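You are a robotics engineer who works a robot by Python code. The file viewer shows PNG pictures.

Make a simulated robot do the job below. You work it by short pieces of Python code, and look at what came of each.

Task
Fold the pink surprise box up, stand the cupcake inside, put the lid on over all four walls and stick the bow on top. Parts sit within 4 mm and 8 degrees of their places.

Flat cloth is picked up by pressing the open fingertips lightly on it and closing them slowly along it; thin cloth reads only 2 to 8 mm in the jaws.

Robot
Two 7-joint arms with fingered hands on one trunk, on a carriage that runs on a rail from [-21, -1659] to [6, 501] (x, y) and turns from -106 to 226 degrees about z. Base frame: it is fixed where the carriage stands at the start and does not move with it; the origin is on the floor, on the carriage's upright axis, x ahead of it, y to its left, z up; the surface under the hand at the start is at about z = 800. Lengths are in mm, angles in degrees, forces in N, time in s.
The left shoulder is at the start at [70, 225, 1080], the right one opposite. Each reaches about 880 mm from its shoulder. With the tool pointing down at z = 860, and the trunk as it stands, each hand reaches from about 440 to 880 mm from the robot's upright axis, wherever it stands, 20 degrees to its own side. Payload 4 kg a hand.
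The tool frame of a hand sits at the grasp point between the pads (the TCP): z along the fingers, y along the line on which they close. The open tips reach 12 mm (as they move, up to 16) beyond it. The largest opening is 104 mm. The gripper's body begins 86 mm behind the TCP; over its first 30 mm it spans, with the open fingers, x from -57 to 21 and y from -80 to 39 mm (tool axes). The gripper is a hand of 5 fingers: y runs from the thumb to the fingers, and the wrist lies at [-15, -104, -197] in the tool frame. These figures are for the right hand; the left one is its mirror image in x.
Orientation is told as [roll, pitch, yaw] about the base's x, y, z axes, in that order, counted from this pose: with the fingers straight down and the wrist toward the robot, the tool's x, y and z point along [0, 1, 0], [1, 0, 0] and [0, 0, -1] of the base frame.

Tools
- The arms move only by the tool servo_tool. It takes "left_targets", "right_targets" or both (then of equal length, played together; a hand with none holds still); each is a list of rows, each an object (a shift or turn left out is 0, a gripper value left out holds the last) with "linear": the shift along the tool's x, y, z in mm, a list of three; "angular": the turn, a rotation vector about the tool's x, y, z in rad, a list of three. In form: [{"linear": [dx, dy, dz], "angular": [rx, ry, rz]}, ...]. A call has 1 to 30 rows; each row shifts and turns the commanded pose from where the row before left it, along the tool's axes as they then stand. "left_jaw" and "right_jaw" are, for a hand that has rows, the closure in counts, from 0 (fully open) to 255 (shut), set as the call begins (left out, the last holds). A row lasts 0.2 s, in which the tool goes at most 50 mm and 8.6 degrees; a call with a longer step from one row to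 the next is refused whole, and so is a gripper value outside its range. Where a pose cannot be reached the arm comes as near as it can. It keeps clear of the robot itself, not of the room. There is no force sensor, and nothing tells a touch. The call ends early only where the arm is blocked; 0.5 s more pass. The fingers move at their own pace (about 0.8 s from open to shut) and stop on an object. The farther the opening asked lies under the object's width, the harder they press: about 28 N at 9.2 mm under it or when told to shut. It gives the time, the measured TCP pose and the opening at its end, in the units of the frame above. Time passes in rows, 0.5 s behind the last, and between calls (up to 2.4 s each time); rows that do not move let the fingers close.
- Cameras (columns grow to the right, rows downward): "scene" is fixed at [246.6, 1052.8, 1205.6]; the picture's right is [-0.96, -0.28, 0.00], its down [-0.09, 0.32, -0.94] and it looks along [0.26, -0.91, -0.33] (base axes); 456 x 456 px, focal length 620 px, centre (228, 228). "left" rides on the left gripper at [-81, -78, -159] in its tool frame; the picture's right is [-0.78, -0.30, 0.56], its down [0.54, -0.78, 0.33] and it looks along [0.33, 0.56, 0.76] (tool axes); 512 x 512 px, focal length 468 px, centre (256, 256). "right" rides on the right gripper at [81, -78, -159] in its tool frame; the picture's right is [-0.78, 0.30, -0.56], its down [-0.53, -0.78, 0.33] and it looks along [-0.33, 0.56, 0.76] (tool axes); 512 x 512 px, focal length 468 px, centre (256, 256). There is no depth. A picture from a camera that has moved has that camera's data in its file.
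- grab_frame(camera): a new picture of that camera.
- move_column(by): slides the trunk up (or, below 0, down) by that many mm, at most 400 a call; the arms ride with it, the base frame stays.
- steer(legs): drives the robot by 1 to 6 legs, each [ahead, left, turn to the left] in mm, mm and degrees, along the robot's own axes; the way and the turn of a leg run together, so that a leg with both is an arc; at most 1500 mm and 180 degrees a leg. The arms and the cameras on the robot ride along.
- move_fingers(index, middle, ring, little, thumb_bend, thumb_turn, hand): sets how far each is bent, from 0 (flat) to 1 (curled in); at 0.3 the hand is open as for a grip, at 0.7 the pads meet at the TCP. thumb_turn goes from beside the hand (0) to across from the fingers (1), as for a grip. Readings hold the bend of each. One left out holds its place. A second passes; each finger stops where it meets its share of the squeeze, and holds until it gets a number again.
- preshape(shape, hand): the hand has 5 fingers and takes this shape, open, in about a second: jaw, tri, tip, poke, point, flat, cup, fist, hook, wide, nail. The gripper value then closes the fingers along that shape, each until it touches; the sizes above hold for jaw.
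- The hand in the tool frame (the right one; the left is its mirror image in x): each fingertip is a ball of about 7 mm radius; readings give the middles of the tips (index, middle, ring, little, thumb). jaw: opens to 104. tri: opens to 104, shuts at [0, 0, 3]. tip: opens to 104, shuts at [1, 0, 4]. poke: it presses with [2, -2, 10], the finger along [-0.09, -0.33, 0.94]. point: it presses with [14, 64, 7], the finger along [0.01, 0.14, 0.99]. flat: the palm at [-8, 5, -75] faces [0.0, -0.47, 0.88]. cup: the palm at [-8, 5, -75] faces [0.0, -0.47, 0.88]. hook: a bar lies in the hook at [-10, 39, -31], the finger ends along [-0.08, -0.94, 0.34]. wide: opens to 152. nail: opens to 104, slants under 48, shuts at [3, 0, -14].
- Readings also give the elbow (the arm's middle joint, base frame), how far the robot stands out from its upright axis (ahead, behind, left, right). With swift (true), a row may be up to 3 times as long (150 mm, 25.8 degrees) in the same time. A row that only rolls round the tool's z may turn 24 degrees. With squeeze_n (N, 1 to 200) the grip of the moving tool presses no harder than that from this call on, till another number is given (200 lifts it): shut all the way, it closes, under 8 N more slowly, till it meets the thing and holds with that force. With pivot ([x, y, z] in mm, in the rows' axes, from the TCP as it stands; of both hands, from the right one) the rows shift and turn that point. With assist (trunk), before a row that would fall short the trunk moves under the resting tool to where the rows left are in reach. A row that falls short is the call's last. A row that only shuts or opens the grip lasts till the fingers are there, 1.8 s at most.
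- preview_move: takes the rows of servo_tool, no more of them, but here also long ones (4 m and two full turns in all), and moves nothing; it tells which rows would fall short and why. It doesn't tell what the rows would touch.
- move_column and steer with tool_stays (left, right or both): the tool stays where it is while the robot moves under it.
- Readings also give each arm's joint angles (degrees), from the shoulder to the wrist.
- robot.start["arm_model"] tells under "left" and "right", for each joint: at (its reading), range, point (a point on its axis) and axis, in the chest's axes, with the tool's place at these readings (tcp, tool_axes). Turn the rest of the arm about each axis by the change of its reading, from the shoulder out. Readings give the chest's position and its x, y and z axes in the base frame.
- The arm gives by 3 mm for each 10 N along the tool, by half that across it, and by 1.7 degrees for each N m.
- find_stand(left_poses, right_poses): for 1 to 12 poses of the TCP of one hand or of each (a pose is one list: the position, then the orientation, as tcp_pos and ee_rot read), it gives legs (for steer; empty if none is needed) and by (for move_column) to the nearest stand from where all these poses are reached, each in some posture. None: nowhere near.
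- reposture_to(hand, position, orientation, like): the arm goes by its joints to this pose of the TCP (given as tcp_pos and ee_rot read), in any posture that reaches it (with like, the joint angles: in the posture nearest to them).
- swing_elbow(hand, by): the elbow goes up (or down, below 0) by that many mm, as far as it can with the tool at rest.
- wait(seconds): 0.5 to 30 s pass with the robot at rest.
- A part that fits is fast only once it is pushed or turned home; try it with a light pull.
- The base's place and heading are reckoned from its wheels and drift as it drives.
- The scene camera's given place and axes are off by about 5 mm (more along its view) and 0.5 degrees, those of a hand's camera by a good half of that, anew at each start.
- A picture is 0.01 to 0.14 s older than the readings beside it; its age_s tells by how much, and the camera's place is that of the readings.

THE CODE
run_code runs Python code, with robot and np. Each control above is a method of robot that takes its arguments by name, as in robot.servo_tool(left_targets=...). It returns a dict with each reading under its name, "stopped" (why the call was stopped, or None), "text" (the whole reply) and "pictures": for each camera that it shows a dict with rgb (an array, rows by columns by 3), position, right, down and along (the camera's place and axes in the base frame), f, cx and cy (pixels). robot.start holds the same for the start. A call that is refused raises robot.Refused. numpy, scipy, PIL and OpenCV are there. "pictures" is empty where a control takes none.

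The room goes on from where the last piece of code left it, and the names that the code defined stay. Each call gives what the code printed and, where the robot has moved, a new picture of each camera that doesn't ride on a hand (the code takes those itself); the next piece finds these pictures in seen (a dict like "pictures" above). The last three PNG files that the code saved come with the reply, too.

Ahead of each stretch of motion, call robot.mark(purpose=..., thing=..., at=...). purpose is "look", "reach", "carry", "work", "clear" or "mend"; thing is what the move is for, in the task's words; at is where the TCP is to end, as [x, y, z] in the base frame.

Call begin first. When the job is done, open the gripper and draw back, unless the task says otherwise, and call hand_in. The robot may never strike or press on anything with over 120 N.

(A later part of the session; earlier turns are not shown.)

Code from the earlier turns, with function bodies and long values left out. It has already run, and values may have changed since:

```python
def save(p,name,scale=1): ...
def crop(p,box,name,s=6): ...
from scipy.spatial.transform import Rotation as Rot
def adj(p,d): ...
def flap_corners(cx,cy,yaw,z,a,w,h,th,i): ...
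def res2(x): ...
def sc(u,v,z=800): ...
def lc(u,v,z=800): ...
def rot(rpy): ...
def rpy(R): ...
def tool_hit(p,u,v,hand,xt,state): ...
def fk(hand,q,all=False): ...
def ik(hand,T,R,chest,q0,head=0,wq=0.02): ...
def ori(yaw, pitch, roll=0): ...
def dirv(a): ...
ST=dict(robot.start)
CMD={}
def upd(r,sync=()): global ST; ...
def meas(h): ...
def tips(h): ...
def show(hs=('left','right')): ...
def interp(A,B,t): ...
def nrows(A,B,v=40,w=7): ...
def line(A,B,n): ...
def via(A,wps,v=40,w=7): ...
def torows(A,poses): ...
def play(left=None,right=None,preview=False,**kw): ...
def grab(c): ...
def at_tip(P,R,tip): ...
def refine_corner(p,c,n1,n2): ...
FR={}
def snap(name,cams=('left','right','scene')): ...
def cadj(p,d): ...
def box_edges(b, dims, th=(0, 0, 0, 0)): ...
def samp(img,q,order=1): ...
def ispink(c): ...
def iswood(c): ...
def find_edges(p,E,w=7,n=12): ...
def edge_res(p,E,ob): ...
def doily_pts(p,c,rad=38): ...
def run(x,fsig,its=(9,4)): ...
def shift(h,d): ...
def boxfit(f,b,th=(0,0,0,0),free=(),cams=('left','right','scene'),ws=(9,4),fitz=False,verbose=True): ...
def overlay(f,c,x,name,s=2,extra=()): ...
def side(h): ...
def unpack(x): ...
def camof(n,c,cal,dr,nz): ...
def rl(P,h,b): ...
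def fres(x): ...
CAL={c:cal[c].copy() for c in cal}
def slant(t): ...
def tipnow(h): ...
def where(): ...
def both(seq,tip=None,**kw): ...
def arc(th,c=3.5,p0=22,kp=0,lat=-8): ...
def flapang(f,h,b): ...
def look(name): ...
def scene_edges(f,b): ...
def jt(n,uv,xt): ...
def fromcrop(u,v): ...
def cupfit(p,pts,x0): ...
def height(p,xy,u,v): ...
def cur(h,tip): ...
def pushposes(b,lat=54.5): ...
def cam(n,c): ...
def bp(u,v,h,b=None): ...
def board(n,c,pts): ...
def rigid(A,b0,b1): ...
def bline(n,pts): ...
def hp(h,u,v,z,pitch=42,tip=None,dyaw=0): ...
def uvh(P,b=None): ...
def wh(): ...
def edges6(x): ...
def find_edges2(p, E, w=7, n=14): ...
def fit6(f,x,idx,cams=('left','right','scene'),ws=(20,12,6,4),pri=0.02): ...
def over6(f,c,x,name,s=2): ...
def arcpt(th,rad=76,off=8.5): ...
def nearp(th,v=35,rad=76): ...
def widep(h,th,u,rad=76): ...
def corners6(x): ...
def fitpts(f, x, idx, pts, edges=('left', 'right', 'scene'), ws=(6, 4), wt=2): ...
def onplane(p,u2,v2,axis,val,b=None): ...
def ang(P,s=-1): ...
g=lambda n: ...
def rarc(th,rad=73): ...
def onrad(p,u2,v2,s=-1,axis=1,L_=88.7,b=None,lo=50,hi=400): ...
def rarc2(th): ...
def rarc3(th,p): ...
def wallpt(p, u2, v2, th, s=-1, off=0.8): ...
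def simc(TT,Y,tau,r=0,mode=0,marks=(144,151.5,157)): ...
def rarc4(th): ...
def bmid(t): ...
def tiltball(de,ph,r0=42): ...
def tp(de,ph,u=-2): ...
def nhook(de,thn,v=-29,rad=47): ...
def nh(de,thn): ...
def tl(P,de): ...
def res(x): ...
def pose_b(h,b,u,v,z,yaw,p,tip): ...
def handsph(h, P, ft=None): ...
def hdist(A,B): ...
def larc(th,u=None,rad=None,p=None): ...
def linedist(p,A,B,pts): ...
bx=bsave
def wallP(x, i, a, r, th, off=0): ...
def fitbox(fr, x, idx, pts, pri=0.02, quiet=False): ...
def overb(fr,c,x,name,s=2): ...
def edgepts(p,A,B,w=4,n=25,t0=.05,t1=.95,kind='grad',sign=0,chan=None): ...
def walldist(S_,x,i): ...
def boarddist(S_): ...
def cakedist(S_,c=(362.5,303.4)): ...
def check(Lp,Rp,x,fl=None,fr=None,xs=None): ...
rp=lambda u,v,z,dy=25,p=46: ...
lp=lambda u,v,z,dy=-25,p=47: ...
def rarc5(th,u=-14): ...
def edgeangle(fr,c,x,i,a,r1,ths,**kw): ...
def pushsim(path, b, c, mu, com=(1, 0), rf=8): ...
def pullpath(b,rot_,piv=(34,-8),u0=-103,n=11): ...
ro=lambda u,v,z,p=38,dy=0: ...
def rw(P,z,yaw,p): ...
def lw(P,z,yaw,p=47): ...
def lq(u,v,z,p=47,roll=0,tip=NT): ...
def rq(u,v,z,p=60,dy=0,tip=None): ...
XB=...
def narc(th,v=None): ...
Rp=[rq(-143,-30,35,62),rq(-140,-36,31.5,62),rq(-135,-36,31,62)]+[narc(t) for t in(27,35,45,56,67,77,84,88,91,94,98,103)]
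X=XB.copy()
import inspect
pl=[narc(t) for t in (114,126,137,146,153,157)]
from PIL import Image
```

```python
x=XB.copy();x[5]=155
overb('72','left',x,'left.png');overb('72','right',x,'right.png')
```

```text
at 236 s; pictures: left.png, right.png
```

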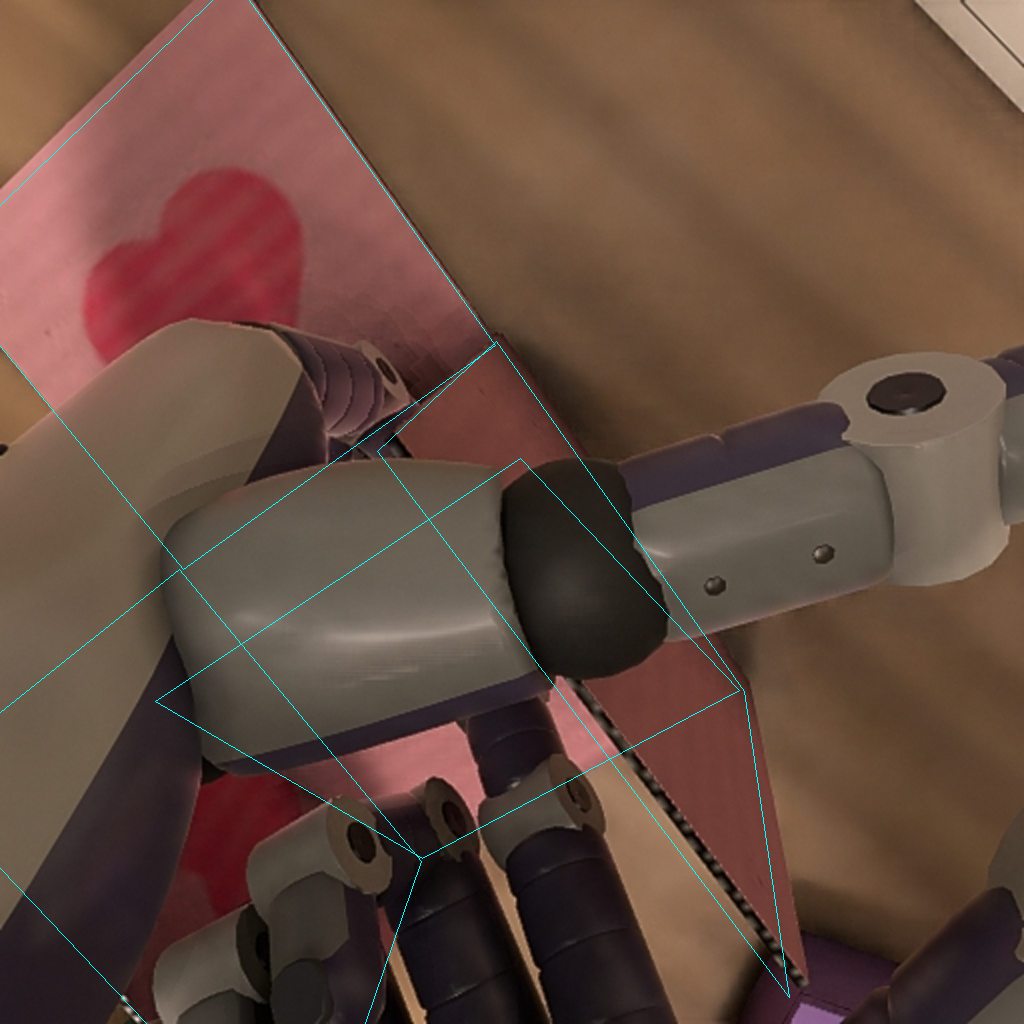

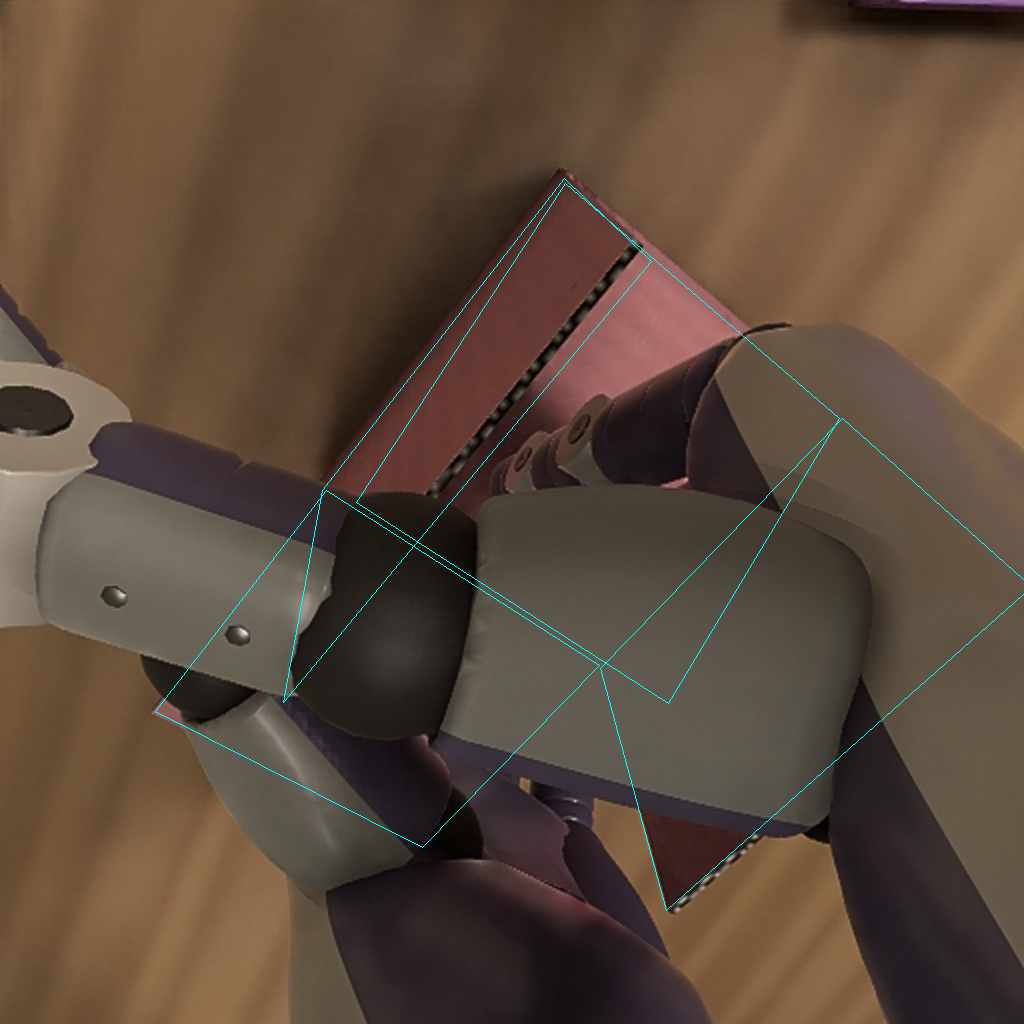

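```python
robot.mark(purpose="work",thing="pink surprise box, right narrow wall (hold the crease)",at=[float(v) for v in narc(158.3)[0]])
r=play(right=[narc(158.3)]);print(wh())
r=robot.wait(seconds=7);upd(r);print(wh())
pl=[narc(t) for t in (150,138,124,110,97,85,76)]
robot.mark(purpose="clear",thing="pink surprise box, right narrow wall",at=[float(v) for v in pl[-1][0]])
r=play(right=pl);print(wh())
snap('73')
x=XB.copy();x[5]=90
overb('73','left',x,'left.png');overb('73','right',x,'right.png')
```

```text
left index [ 18.96 -21.04   9.58] thumb [  11.61 -119.27  105.15] err [0.4 2.4 3.4] tool [-0.8 36.2 -3.8]
right index [  8.44 -19.52  35.82] thumb [   7.67 -117.83  147.43] err [-0.6 -0.5  1.4] tool [ 4.8 52.2  4.9]
None
left index [ 19.5  -23.07   9.53] thumb [  11.27 -120.53  104.95] err [0.1 1.1 3.2] tool [-1.6 36.7 -4.5]
right index [  8.61 -19.49  35.87] thumb [   7.65 -117.8   147.48] err [-0.5 -0.5  1.5] tool [ 4.8 52.2  4.9]
None
left index [ 20.34 -20.69  10.1 ] thumb [  12.62 -119.47  104.35] err [1.4 2.2 2.6] tool [-0.3 35.5 -5. ]
right index [-72.09 -20.77  72.84] thumb [ -77.58 -115.6   184.61] err [-0.6  0.9 -1. ] tool [ 6.2 52.2  4.8]
None
at 245 s; pictures: scene, left.png, right.png
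```

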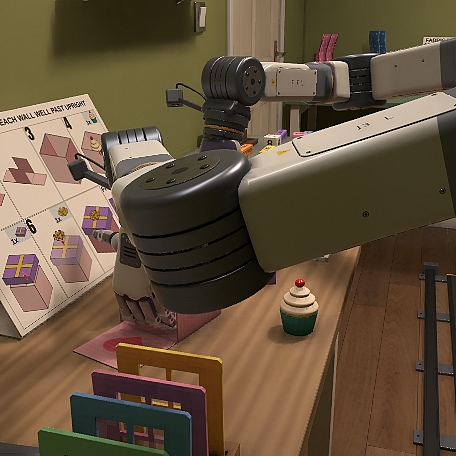

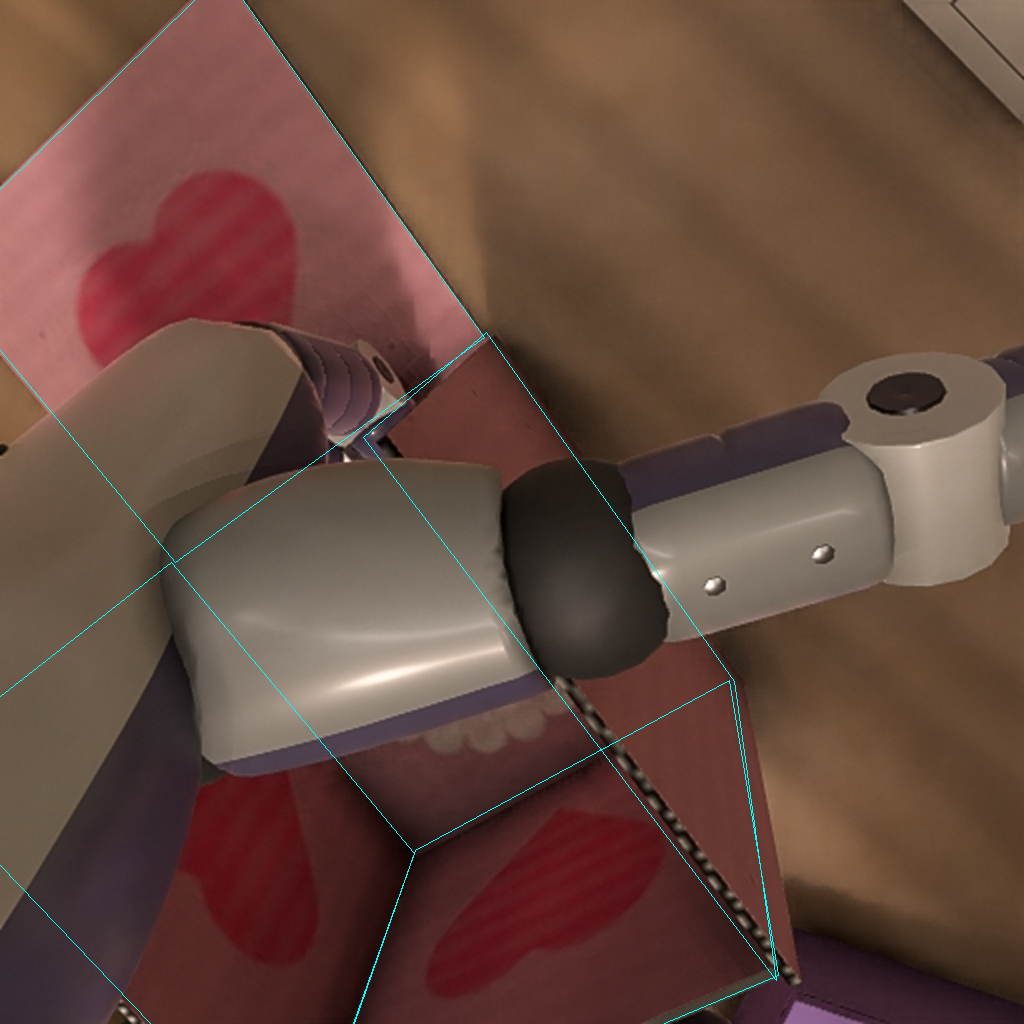

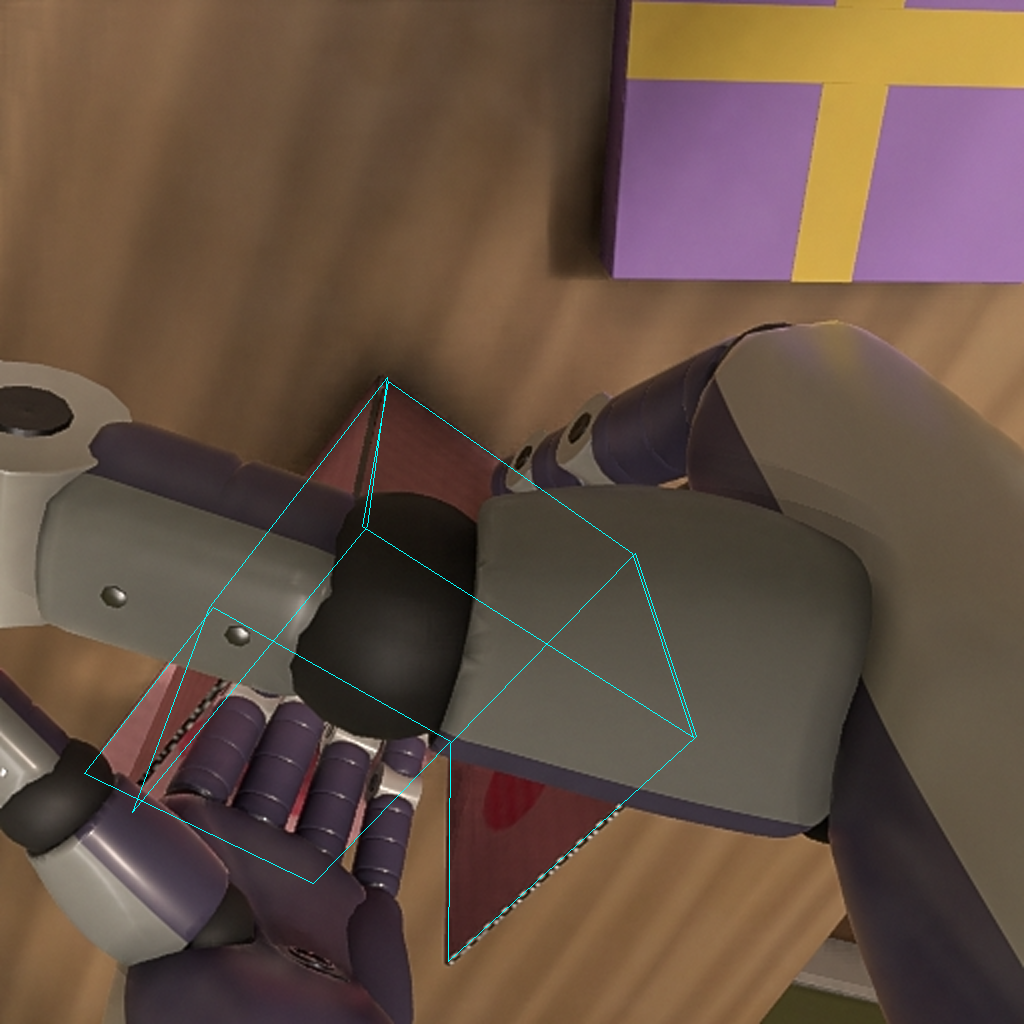

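```python
seen_=set()
for k,d in FR.items():
    st=d.get('st') if isinstance(d,dict) else None
    if not st: continue
    for h in('left','right'):
        key=(h,st.get(h+'_shape'),tuple(np.round(np.array(st.get(h+'_bend',[0]))*8).astype(int)))
        if key in seen_: continue
        seen_.add(key)
        print(k,h,st.get(h+'_shape'),st.get(h+'_finger_gap'),st.get(h+'_bend'),np.round(st.get(h+'_fingertips')).astype(int).tolist())
```

```text
0 left jaw 103.7 [0.3, 0.3, 0.3, 0.3, 0.3, 0.97] [[-7, 57, 3], [10, 59, 5], [29, 60, 0], [43, 57, -18], [1, -59, 2]]
0 right jaw 103.6 [0.3, 0.3, 0.3, 0.3, 0.3, 0.97] [[6, 58, 4], [-10, 60, 4], [-28, 58, 0], [-43, 56, -19], [1, -59, 2]]
3 left nail 103.8 [0.3, 0.93, 0.95, 0.96, 0.3, 0.97] [[-1, 58, 2], [9, -4, -47], [24, -8, -56], [37, -9, -62], [0, -60, 3]]
3 right nail 97.8 [0.31, 0.93, 0.95, 0.96, 0.3, 0.97] [[0, 58, 2], [-9, -3, -48], [-25, -7, -56], [-36, -8, -62], [0, -60, 2]]
5 left nail 98.8 [0.32, 0.93, 0.95, 0.96, 0.3, 0.97] [[0, 56, 3], [9, -4, -47], [24, -8, -56], [37, -9, -62], [0, -60, 3]]
5 right nail 97.8 [0.32, 0.93, 0.95, 0.96, 0.3, 0.97] [[0, 57, 3], [-9, -3, -48], [-25, -7, -56], [-36, -8, -62], [0, -60, 2]]
6 left nail 103.8 [0.29, 0.93, 0.95, 0.96, 0.33, 0.97] [[1, 59, 2], [9, -4, -47], [24, -8, -56], [37, -9, -62], [0, -59, 2]]
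6 right nail 91.8 [0.35, 0.93, 0.95, 0.96, 0.33, 0.97] [[0, 52, 4], [-9, -3, -48], [-25, -7, -56], [-36, -8, -62], [0, -59, 2]]
7 left nail 42.1 [0.63, 0.93, 0.95, 0.96, 0.41, 1.0] [[-2, 29, -13], [9, -4, -47], [24, -6, -56], [37, -9, -62], [-1, -29, -14]]
7 right nail 41.5 [0.63, 0.93, 0.95, 0.96, 0.41, 1.0] [[1, 28, -15], [-9, -3, -48], [-25, -7, -56], [-37, -7, -61], [1, -29, -15]]
8 left nail 54.5 [0.54, 0.93, 0.95, 0.96, 0.38, 1.0] [[0, 35, -10], [9, -4, -47], [24, -6, -56], [37, -9, -62], [0, -35, -10]]
8 right nail 54.4 [0.55, 0.93, 0.95, 0.96, 0.38, 1.0] [[0, 34, -9], [-9, -3, -48], [-25, -7, -56], [-37, -7, -61], [0, -36, -10]]
15 left nail 74.4 [0.41, 0.93, 0.95, 0.96, 0.4, 0.99] [[0, 45, 4], [9, -4, -47], [24, -6, -56], [37, -9, -62], [0, -46, 3]]
22 left tip 33.6 [0.57, 0.93, 0.95, 0.96, 0.57, 1.0] [[0, 23, 5], [9, -4, -47], [25, -7, -56], [37, -8, -62], [1, -24, 3]]
23 left tip 56.2 [0.5, 0.93, 0.95, 0.96, 0.46, 0.99] [[-1, 32, 4], [9, -4, -47], [25, -7, -56], [37, -8, -62], [-1, -37, 3]]
24 left tip 82.8 [0.38, 0.93, 0.95, 0.96, 0.37, 0.98] [[-1, 47, 4], [9, -4, -47], [25, -7, -56], [37, -8, -62], [0, -53, 2]]
35 left fingers 86.7 [0.5, 0.93, 0.95, 0.96, 0.3, 0.83] [[0, 39, -4], [9, -4, -47], [25, -7, -56], [37, -8, -62], [-23, -61, 1]]
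35 right fingers 109.1 [0.49, 0.93, 0.95, 0.96, 0.34, 0.44] [[0, 38, -3], [-9, -3, -48], [-26, -7, -56], [-37, -7, -61], [81, -52, -31]]
36 left fingers 112.1 [0.5, 0.93, 0.95, 0.96, 0.34, 0.39] [[0, 39, -4], [9, -4, -47], [25, -7, -56], [37, -8, -62], [-86, -50, -35]]
36 right fingers 124.6 [0.49, 0.93, 0.95, 0.96, 0.33, 0.16] [[0, 38, -3], [-9, -3, -48], [-26, -7, -56], [-36, -7, -61], [102, -39, -60]]
37 left fingers 124.4 [0.5, 0.93, 0.95, 0.96, 0.33, 0.15] [[0, 39, -4], [9, -4, -47], [25, -7, -56], [37, -8, -62], [-104, -38, -60]]
45 left fingers 122.1 [0.52, 0.77, 0.78, 0.8, 0.34, 0.15] [[0, 35, -4], [10, 9, -19], [26, 5, -26], [43, 0, -37], [-101, -38, -60]]
46 left fingers 122.2 [0.52, 0.61, 0.65, 0.65, 0.34, 0.15] [[0, 35, -4], [11, 20, 2], [27, 18, -4], [42, 18, -18], [-101, -38, -60]]
47 left fingers 122.2 [0.52, 0.59, 0.56, 0.47, 0.34, 0.15] [[0, 35, -4], [12, 22, 4], [28, 26, 0], [43, 39, -12], [-101, -38, -60]]
50 right fingers 113.9 [0.66, 0.93, 0.95, 0.96, 0.34, 0.16] [[1, 22, -9], [-8, -4, -47], [-26, -7, -56], [-36, -7, -61], [102, -39, -60]]
54 right fingers 136.0 [0.31, 0.93, 0.95, 0.96, 0.34, 0.16] [[6, 58, 3], [-8, -4, -47], [-26, -7, -56], [-36, -7, -61], [102, -39, -60]]
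62 left fingers 123.6 [0.49, 0.55, 0.56, 0.47, 0.34, 0.15] [[-2, 38, -4], [11, 26, 6], [28, 26, 0], [43, 39, -12], [-102, -38, -60]]
71 right fingers 133.0 [0.34, 0.93, 0.95, 0.96, 0.34, 0.17] [[6, 52, 6], [-8, -4, -47], [-26, -7, -56], [-36, -8, -61], [103, -39, -60]]
at 245 s; pictures: none, as the robot has not moved
```

```python
x=fitbox('73',XB,[0,1,2,4,5,6],[('left',3,50,0,-.75,490,334),('left',3,-50,0,-.75,747,686),('left',3,-50,'top',0,797,982),('left',2,48.5,'top',0,773,972),
 ('right',1,-50,'top',0,450,962),('right',3,50,'top',0,140,787),('right',3,-50,0,-.75,384,376)])
XB[5]=91
def sq(u,v,h,roll=12): return (bp(u,v,h),ori(bx[2]-90,0,roll))
def tilt(P,a,drop=0):
    Rr=Rot.from_rotvec(dirv(bx[2]-90)*np.radians(a)).as_matrix();c=bp(-50,0,0)
    return (c+Rr@(P[0]-c)-[0,0,drop],Rr@P[1])
MT=np.array([12.5,24,3.8])
FL=np.array([[0,37,-4],[12.5,23.7,3.5],[28,26,0],[43,39,-12],[-102,-38,-60]],float)
def FTRI(g): return np.array([[7,7+g/2,4],[-10,7+g/2,4],[-26,-7,-56],[-36,-7,-61],[0,-7-g/2,3]],float)
L1=lq(26,-19.5,16,47,-2);L2=lq(150,-19.5,17,42,0);L3=lq(176,-20,11,40,0)
Lp=via(CMD['left'],[L1+(10,),L2+(35,),L3+(15,)])
R1=(bp(-85,-5,150),ori(bx[2]-160,42,3));R2=(bp(-50,35,150),ori(bx[2]-110,12,10));R3=sq(-24,49.35,118)
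Rp1=via(CMD['right'],[R1],v=30,w=8);Rp2=via(R1,[R2,R3],v=30,w=8)
print(len(Lp),len(Rp1),len(Rp2))
check(Lp[:len(Rp1)],Rp1,XB,FL,None);print()
check(Lp[len(Rp1):],Rp2,XB,FL,FTRI(60));print()
check([L3],[sq(-24,49.35,h) for h in(100,90,81)],XB,FL,FTRI(30));check([L3],[sq(-24,49.35,81)],XB,FL,FTRI(2))
print([uvh(L3[0]+L3[1]@t) for t in FL])
```

```text
[536.43 330.28  65.76   0.    86.8   -5.62  85.24  89.  ] [  5.8   2.2 -20.8  10.2  -8.6   6.7  34.7  -9.7  -5.4  10.5 -19.1  -1.4
  17.    7.3]
8 3 10
0 hh 101.4 L [6.1, 14.9, 48.4, 8.9] 76.6 140.1 R [152.9, 71.9, 31.1, 37.1] 145.0 146.9
1 hh 100.0 L [11.8, 14.7, 51.7, 14.6] 79.5 140.6 R [172.3, 80.8, 47.0, 50.5] 154.9 160.6
2 hh 122.7 L [8.4, 20.6, 82.6, 19.3] 73.3 161.0 R [191.5, 92.5, 64.0, 66.1] 165.5 173.0

0 hh 121.1 L [8.7, 40.6, 113.6, 39.1] 67.1 181.6 R [186.1, 76.4, 54.9, 59.6] 194.4 159.2
1 hh 146.2 L [8.9, 62.5, 144.6, 60.0] 60.9 204.4 R [182.7, 72.8, 51.1, 57.2] 195.9 155.3
2 hh 163.0 L [12.5, 89.5, 175.5, 86.4] 54.7 228.9 R [179.3, 68.1, 47.6, 55.4] 197.2 146.8
3 hh 154.1 L [11.5, 101.5, 188.5, 98.1] 50.6 239.7 R [175.8, 64.3, 44.7, 54.6] 199.0 138.5
4 hh 148.5 L [18.1, 113.7, 201.5, 109.7] 46.6 250.8 R [172.3, 61.6, 42.6, 55.0] 201.3 130.6
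5 hh 137.8 L [18.1, 113.7, 201.5, 109.7] 46.6 250.8 R [168.9, 59.8, 41.8, 56.9] 204.3 123.1
6 hh 131.9 L [18.1, 113.7, 201.5, 109.7] 46.6 250.8 R [165.7, 59.0, 42.4, 60.4] 207.9 116.1
7 hh 131.4 L [18.1, 113.7, 201.5, 109.7] 46.6 250.8 R [151.6, 49.2, 32.0, 57.5] 204.9 104.9
8 hh 135.8 L [18.1, 113.7, 201.5, 109.7] 46.6 250.8 R [137.8, 41.2, 22.4, 56.4] 202.2 95.2
9 hh 144.6 L [18.1, 113.7, 201.5, 109.7] 46.6 250.8 R [124.2, 34.7, 18.7, 56.0] 200.1 87.2

0 hh 142.1 L [18.1, 113.7, 201.5, 109.7] 46.6 250.8 R [108.9, 13.9, 7.4, 57.9] 201.5 89.6
1 hh 141.3 L [18.1, 113.7, 201.5, 109.7] 46.6 250.8 R [100.8, 13.2, 5.3, 54.4] 196.5 84.6
2 hh 141.0 L [18.1, 113.7, 201.5, 109.7] 46.6 250.8 R [93.8, 12.7, 3.8, 51.0] 192.0 80.2
0 hh 141.0 L [18.1, 113.7, 201.5, 109.7] 46.6 250.8 R [93.8, -0.8, 3.4, 58.2] 201.4 91.4
[array([175.49, -20.  ,  11.95]), array([160.48,  -7.5 ,  14.75]), array([164.49,   8.  ,  15.96]), array([182.17,  23.  ,  16.79]), array([ 154.03, -122.  ,  103.06])]
at 245 s; pictures: none, as the robot has not moved
```

```python
x=fitbox('73',XB,[0,1,2,4,5,6],[('left',3,50,0,-.75,490,334),('left',3,-50,0,-.75,747,686),('left',3,-50,'top',0,797,982),('left',2,48.5,'top',0,773,972),
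 ('right',1,-50,'top',0,450,962),('right',3,50,'top',0,140,787),('right',3,-50,0,-.75,384,376)])
R3=sq(-22.5,49.35,120,10);Rp2=via(R1,[R2,R3],v=30,w=8)
robot.mark(purpose="reach",thing="pink surprise box: near wall (right hand) and last flap (left hand)",at=[float(v) for v in R3[0]])
r=play(left=Lp[:3],right=Rp1);print(wh())
r=robot.preshape(shape='tri',hand='right');upd(r);print(ST['right_fingertips'],ST['right_bend'],ST['right_finger_gap'])
r=play(left=Lp[3:],right=Rp2,right_jaw=180);print(wh());print(ST['right_fingertips'],ST['right_bend'],ST['right_finger_gap'],ST['right_joint angles'],ST['left_joint angles'],ST['left_elbow'])
snap('74')
overb('74','left',XB,'left.png');overb('74','right',XB,'right.png')
```

```text
[538.78 324.08  72.36   0.    90.46  91.91  89.71  89.  ] [ 2.2  2.3 -2.6  0.  -0.4  1.1  1.2 -0.9  1.2 -2.5 -5.4  8.5  2.6 -2.5]
left index [ 56.56 -17.57  15.05] thumb [  45.67 -119.01  111.82] err [-0.5  2.6 -1. ] tool [-0.6 38.1 -3.6]
right index [-115.15  -24.27  111.24] thumb [ -64.9  -103.63  223.9 ] err [ 1.2 -1.  -0.4] tool [ 6.2 52.2  4.8]
None
[[8.9, 58.6, 3.0], [-9.1, 51.7, 3.4], [-25.7, -6.9, -55.7], [-36.4, -7.9, -60.6], [3.5, -58.7, 2.6]] [0.3, 0.35, 0.95, 0.96, 0.35, 0.96] 93.0
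left index [175.6  -19.64  11.22] thumb [ 152.99 -122.72  104.15] err [-0.5  1.   0.2] tool [-0.6 38.1 -3.6]
right index [ -9.97  26.68 117.34] thumb [-19.66  72.47 116.74] err [ 2.9  0.  -0.1] tool [ 9.  22.7  4.2]
None
[[9.0, 22.7, 4.2], [-8.1, 22.5, 3.6], [-24.5, -6.6, -55.7], [-36.5, -9.0, -62.7], [-0.6, -23.1, 3.1]] [0.59, 0.58, 0.95, 0.96, 0.59, 1.0] 29.1 [91.3, 21.4, -100.8, 119.5, -131.2, 90.3, -57.7] [73.9, 33.0, -82.9, 77.6, -100.2, 84.2, -63.6] [360.4, 716.8, 1082.9]
at 251 s; pictures: scene, left.png, right.png
```

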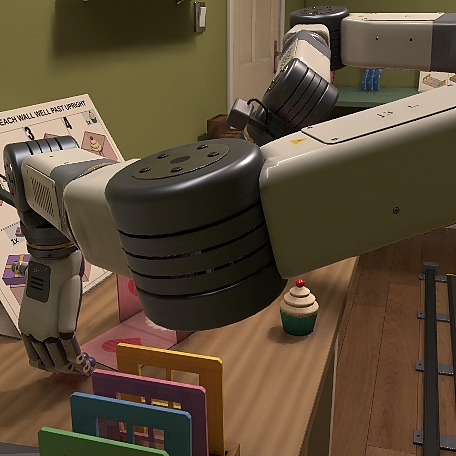

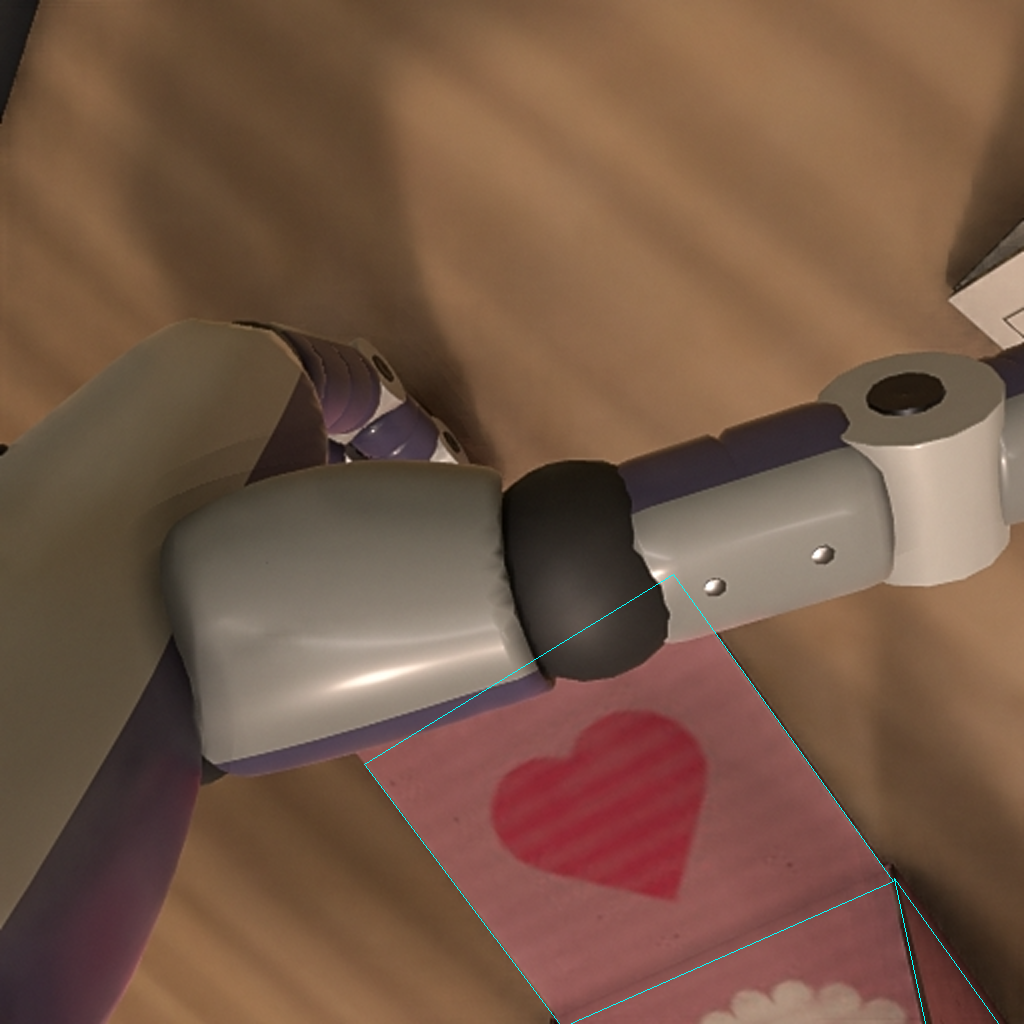

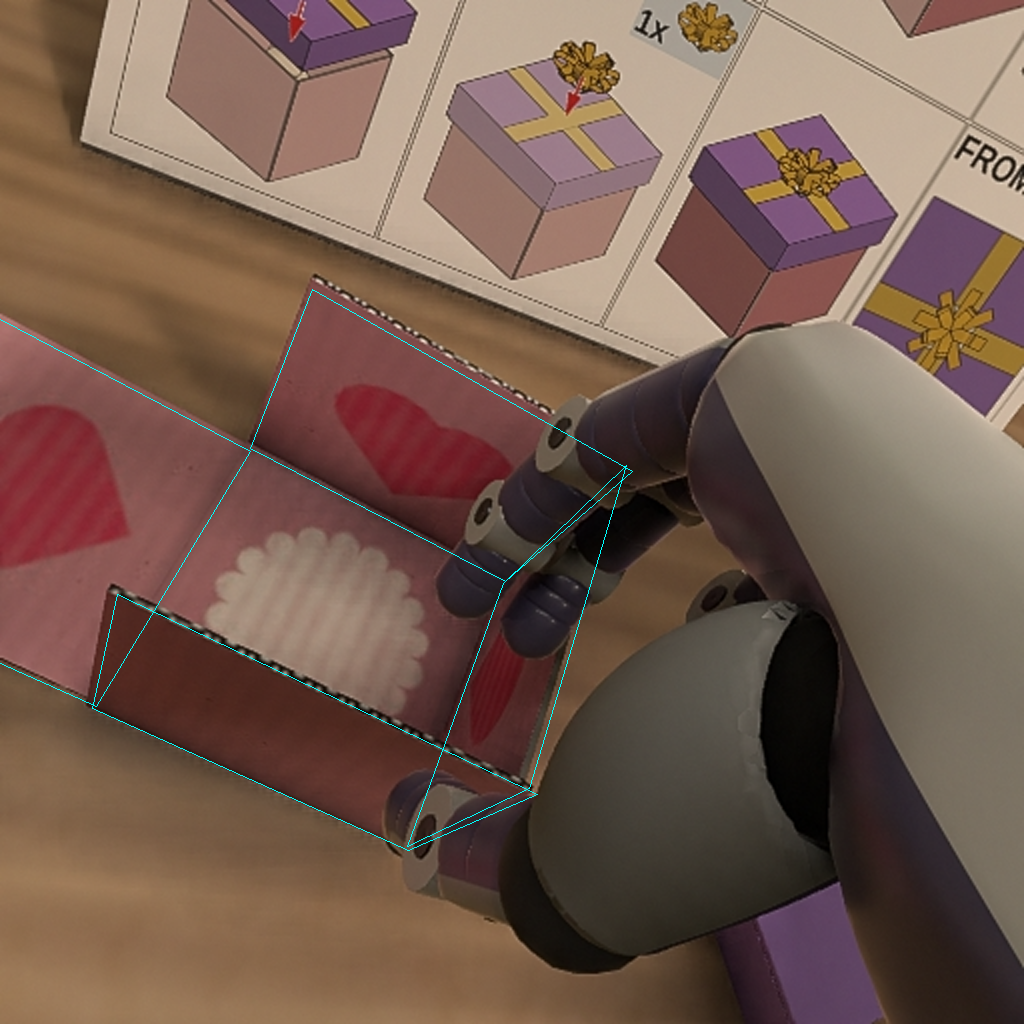

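```python
p=cam('74','right');crop(p,(30,120,300,440),'a.png',4)
p=cam('74','left');crop(p,(160,300,512,512),'b.png',4)
```

```text
at 251 s; pictures: a.png, b.png
```

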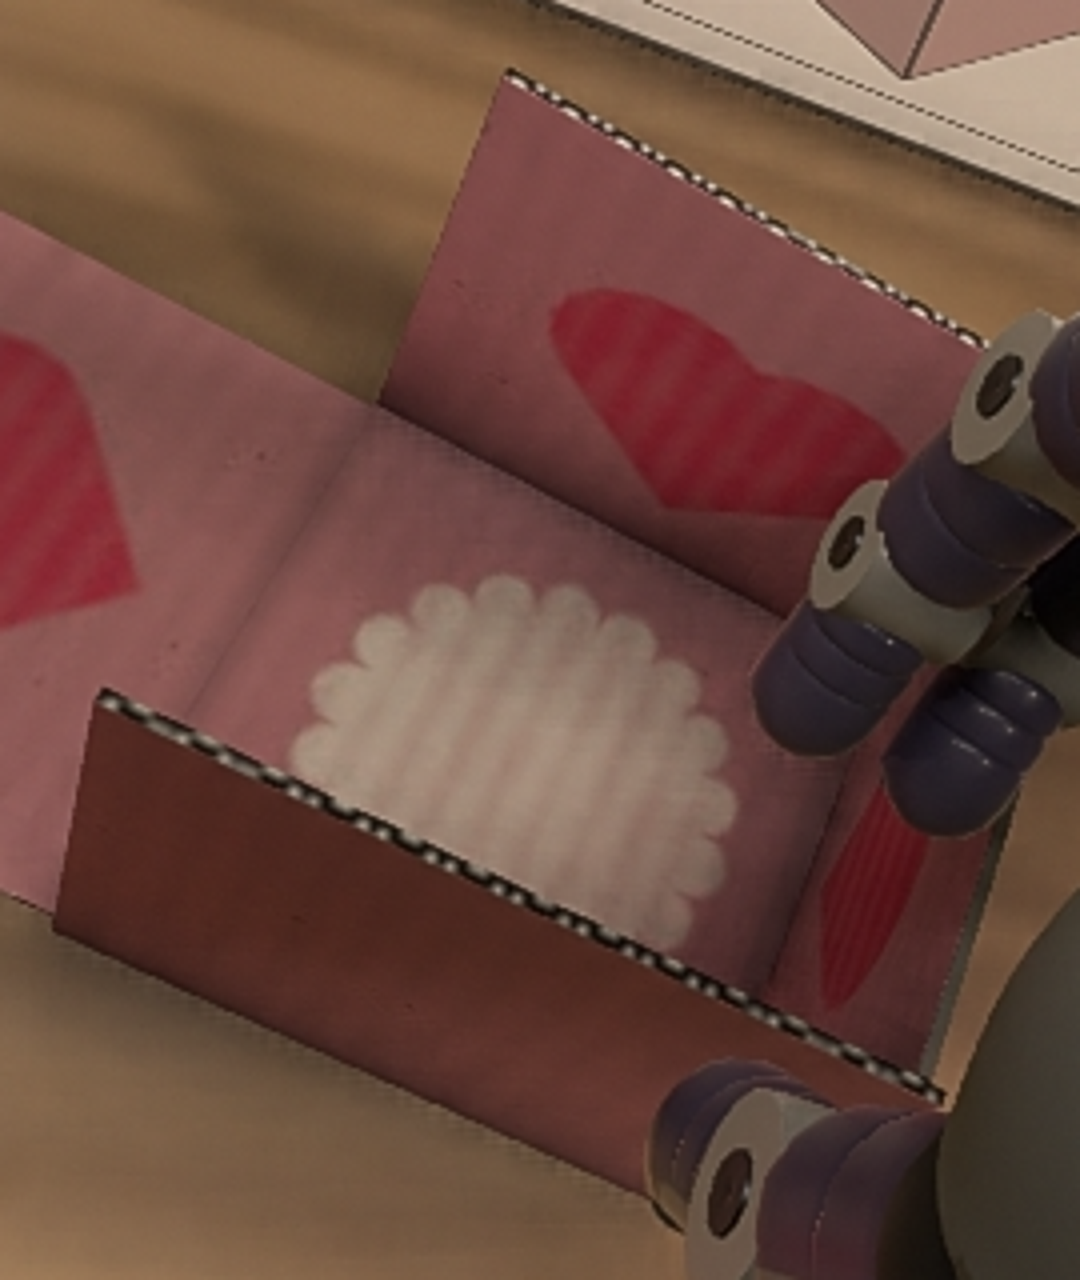

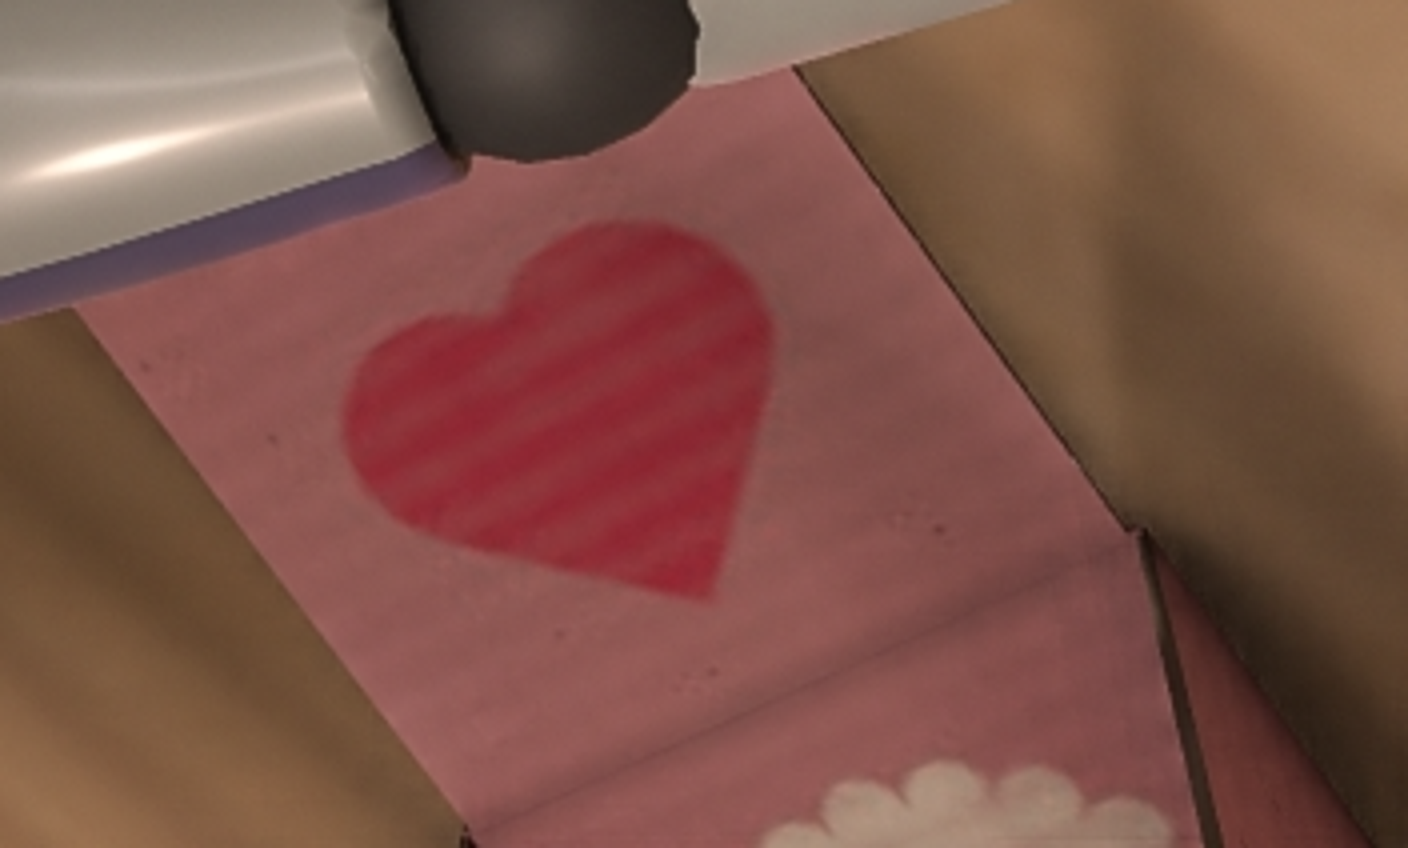

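```python
pts=[('right',3,50,'top',0,314,276.5),('right',3,50,.75,.75,249,442),('right',1,-50,'top',0,110.5,586),('right',1,-50,0,-.75,86.5,704.5),('right',1,50,'top',0,532.5,789.5),('right',2,-48.5,'top',0,525,776),
('left',3,50,0,0,890,865),('left',1,-50,0,0,552,1015)]
x=fitbox('74',XB,[0,1,2,4,5,6],pts)
x=fitbox('74',XB,[0,1,2,4,5,6],pts[:6])
x=fitbox('74',XB,[0,1,2,4,5,6,7],pts[:6])
print(CAL)
```

```text
[541.34 327.78  72.46   0.    89.92  90.97  89.03  89.  ] [-1.6 -1.  -2.1  0.4 -0.6  0.6 -0.3 -0.3 -0.9 -1.2 -0.7  1.5  1.9  1.5
  2.7  2. ]
[541.65 327.09  72.23   0.    89.58  91.18  89.53  89.  ] [-0.3 -0.2 -0.6  0.2  0.5  0.7  1.  -1.2 -0.4 -0.4 -0.4  0.9]
[541.39 327.15  72.09   0.    89.44  91.43  90.28  90.5 ] [-0.4 -0.3 -0.5  0.4  0.   0.   0.6 -1.   0.5  0.1 -0.3  0.6]
{'left': array([-0.21,  1.35, -0.55, -0.16,  0.14,  0.08, -0.28]), 'right': array([2.99, 0.11, 8.37, 0.12, 0.21, 0.04, 0.6 ]), 'scene': array([ 1.83, -2.67,  4.8 , -0.15, -0.07, -0.08, -1.2 ])}
at 251 s; pictures: none, as the robot has not moved
```

```python
XB=np.array([541.0,327.0,72.3,0,89.8,91.3,89.7,89.5]);bx[:3]=XB[:3]
P0=sq(-24.5,49.6,84,10)
robot.mark(purpose="reach",thing="pink surprise box, near wall",at=[float(v) for v in P0[0]])
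r=play(right=via(CMD['right'],[P0],v=14),right_jaw=205);print(wh());print([uvh(t) for t in tips('right')[[0,1,4]]])
snap('75');overb('75','right',XB,'right.png')
```

```text
left index [174.04 -18.22  11.22] thumb [ 151.5  -121.32  104.15] err [-0.6  1.1  0.2] tool [-0.6 38.1 -3.6]
right index [-15.79  31.77  80.81] thumb [-24.22  66.85  81.75] err [ 0.  -1.2  0. ] tool [ 8.  16.7  4.6]
None
[array([-15.79,  31.77,  80.81]), array([-32.69,  31.34,  78.78]), array([-24.22,  66.85,  81.75])]
at 252 s; pictures: scene, right.png
```

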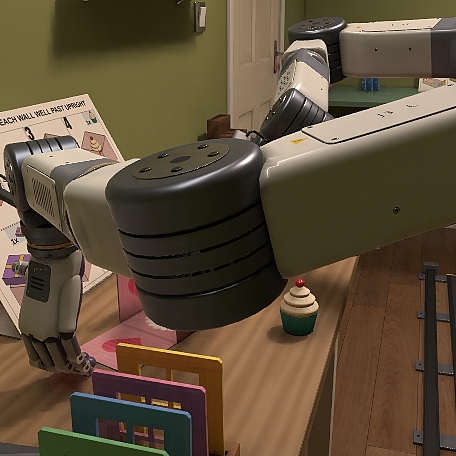

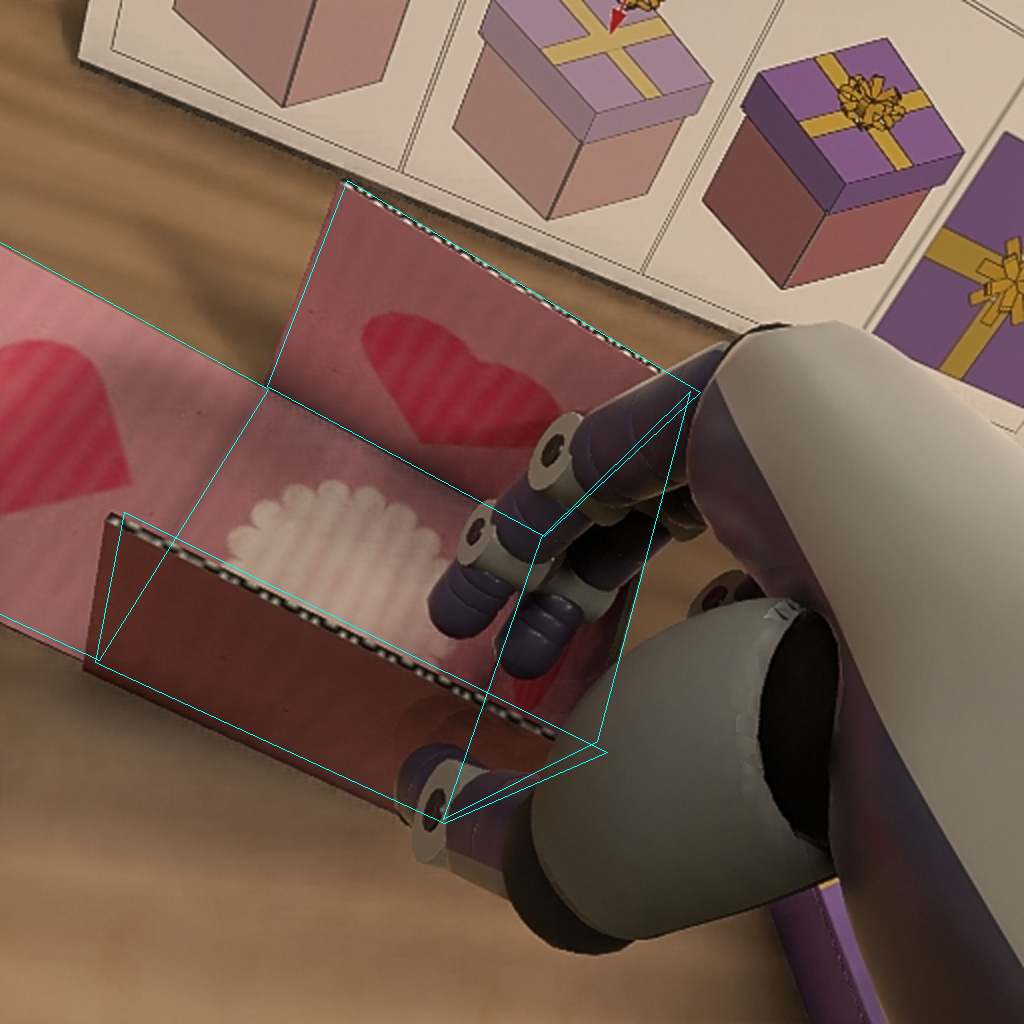

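```python
P0=sq(-24.5,50.2,84,10)
robot.mark(purpose="work",thing="pink surprise box (tilt it to raise the last flap)",at=[float(v) for v in tilt(P0,10,1.2)[0]])
r=play(right=[P0]*3,right_jaw=255,squeeze_n=12);print(wh());print(ST['right_fingertips'],ST['right_finger_gap'])
g=ST['right_finger_gap']
if g<6:
    r=play(right=[tilt(P0,a,d) for a,d in((0,.8),(2.5,1.2),(5,1.2),(7.5,1.2),(10,1.2))]);print(wh())
snap('76');overb('76','right',XB,'right.png');overb('76','left',XB,'left.png')
```

```text
left index [174.04 -18.22  11.22] thumb [ 151.5  -121.32  104.15] err [-0.6  1.1  0.2] tool [-0.6 38.1 -3.6]
right index [-14.93  44.16  81.61] thumb [-24.75  56.55  81.93] err [ 0.  -1.8  0. ] tool [9.  4.3 4. ]
None
[[9.0, 4.3, 4.0], [-9.5, 4.3, 4.5], [-23.9, -7.4, -59.5], [-34.9, -8.4, -65.8], [-0.6, -8.1, 2.0]] 0.0
left index [174.29 -18.04  11.12] thumb [ 151.76 -121.13  104.05] err [-0.4  1.2  0.1] tool [-0.6 38.1 -3.6]
right index [-29.19  43.29  86.2 ] thumb [-37.47  56.2   83.56] err [ 0.5 -2.6  0.9] tool [9.  4.3 4. ]
None
at 256 s; pictures: scene, right.png, left.png
```

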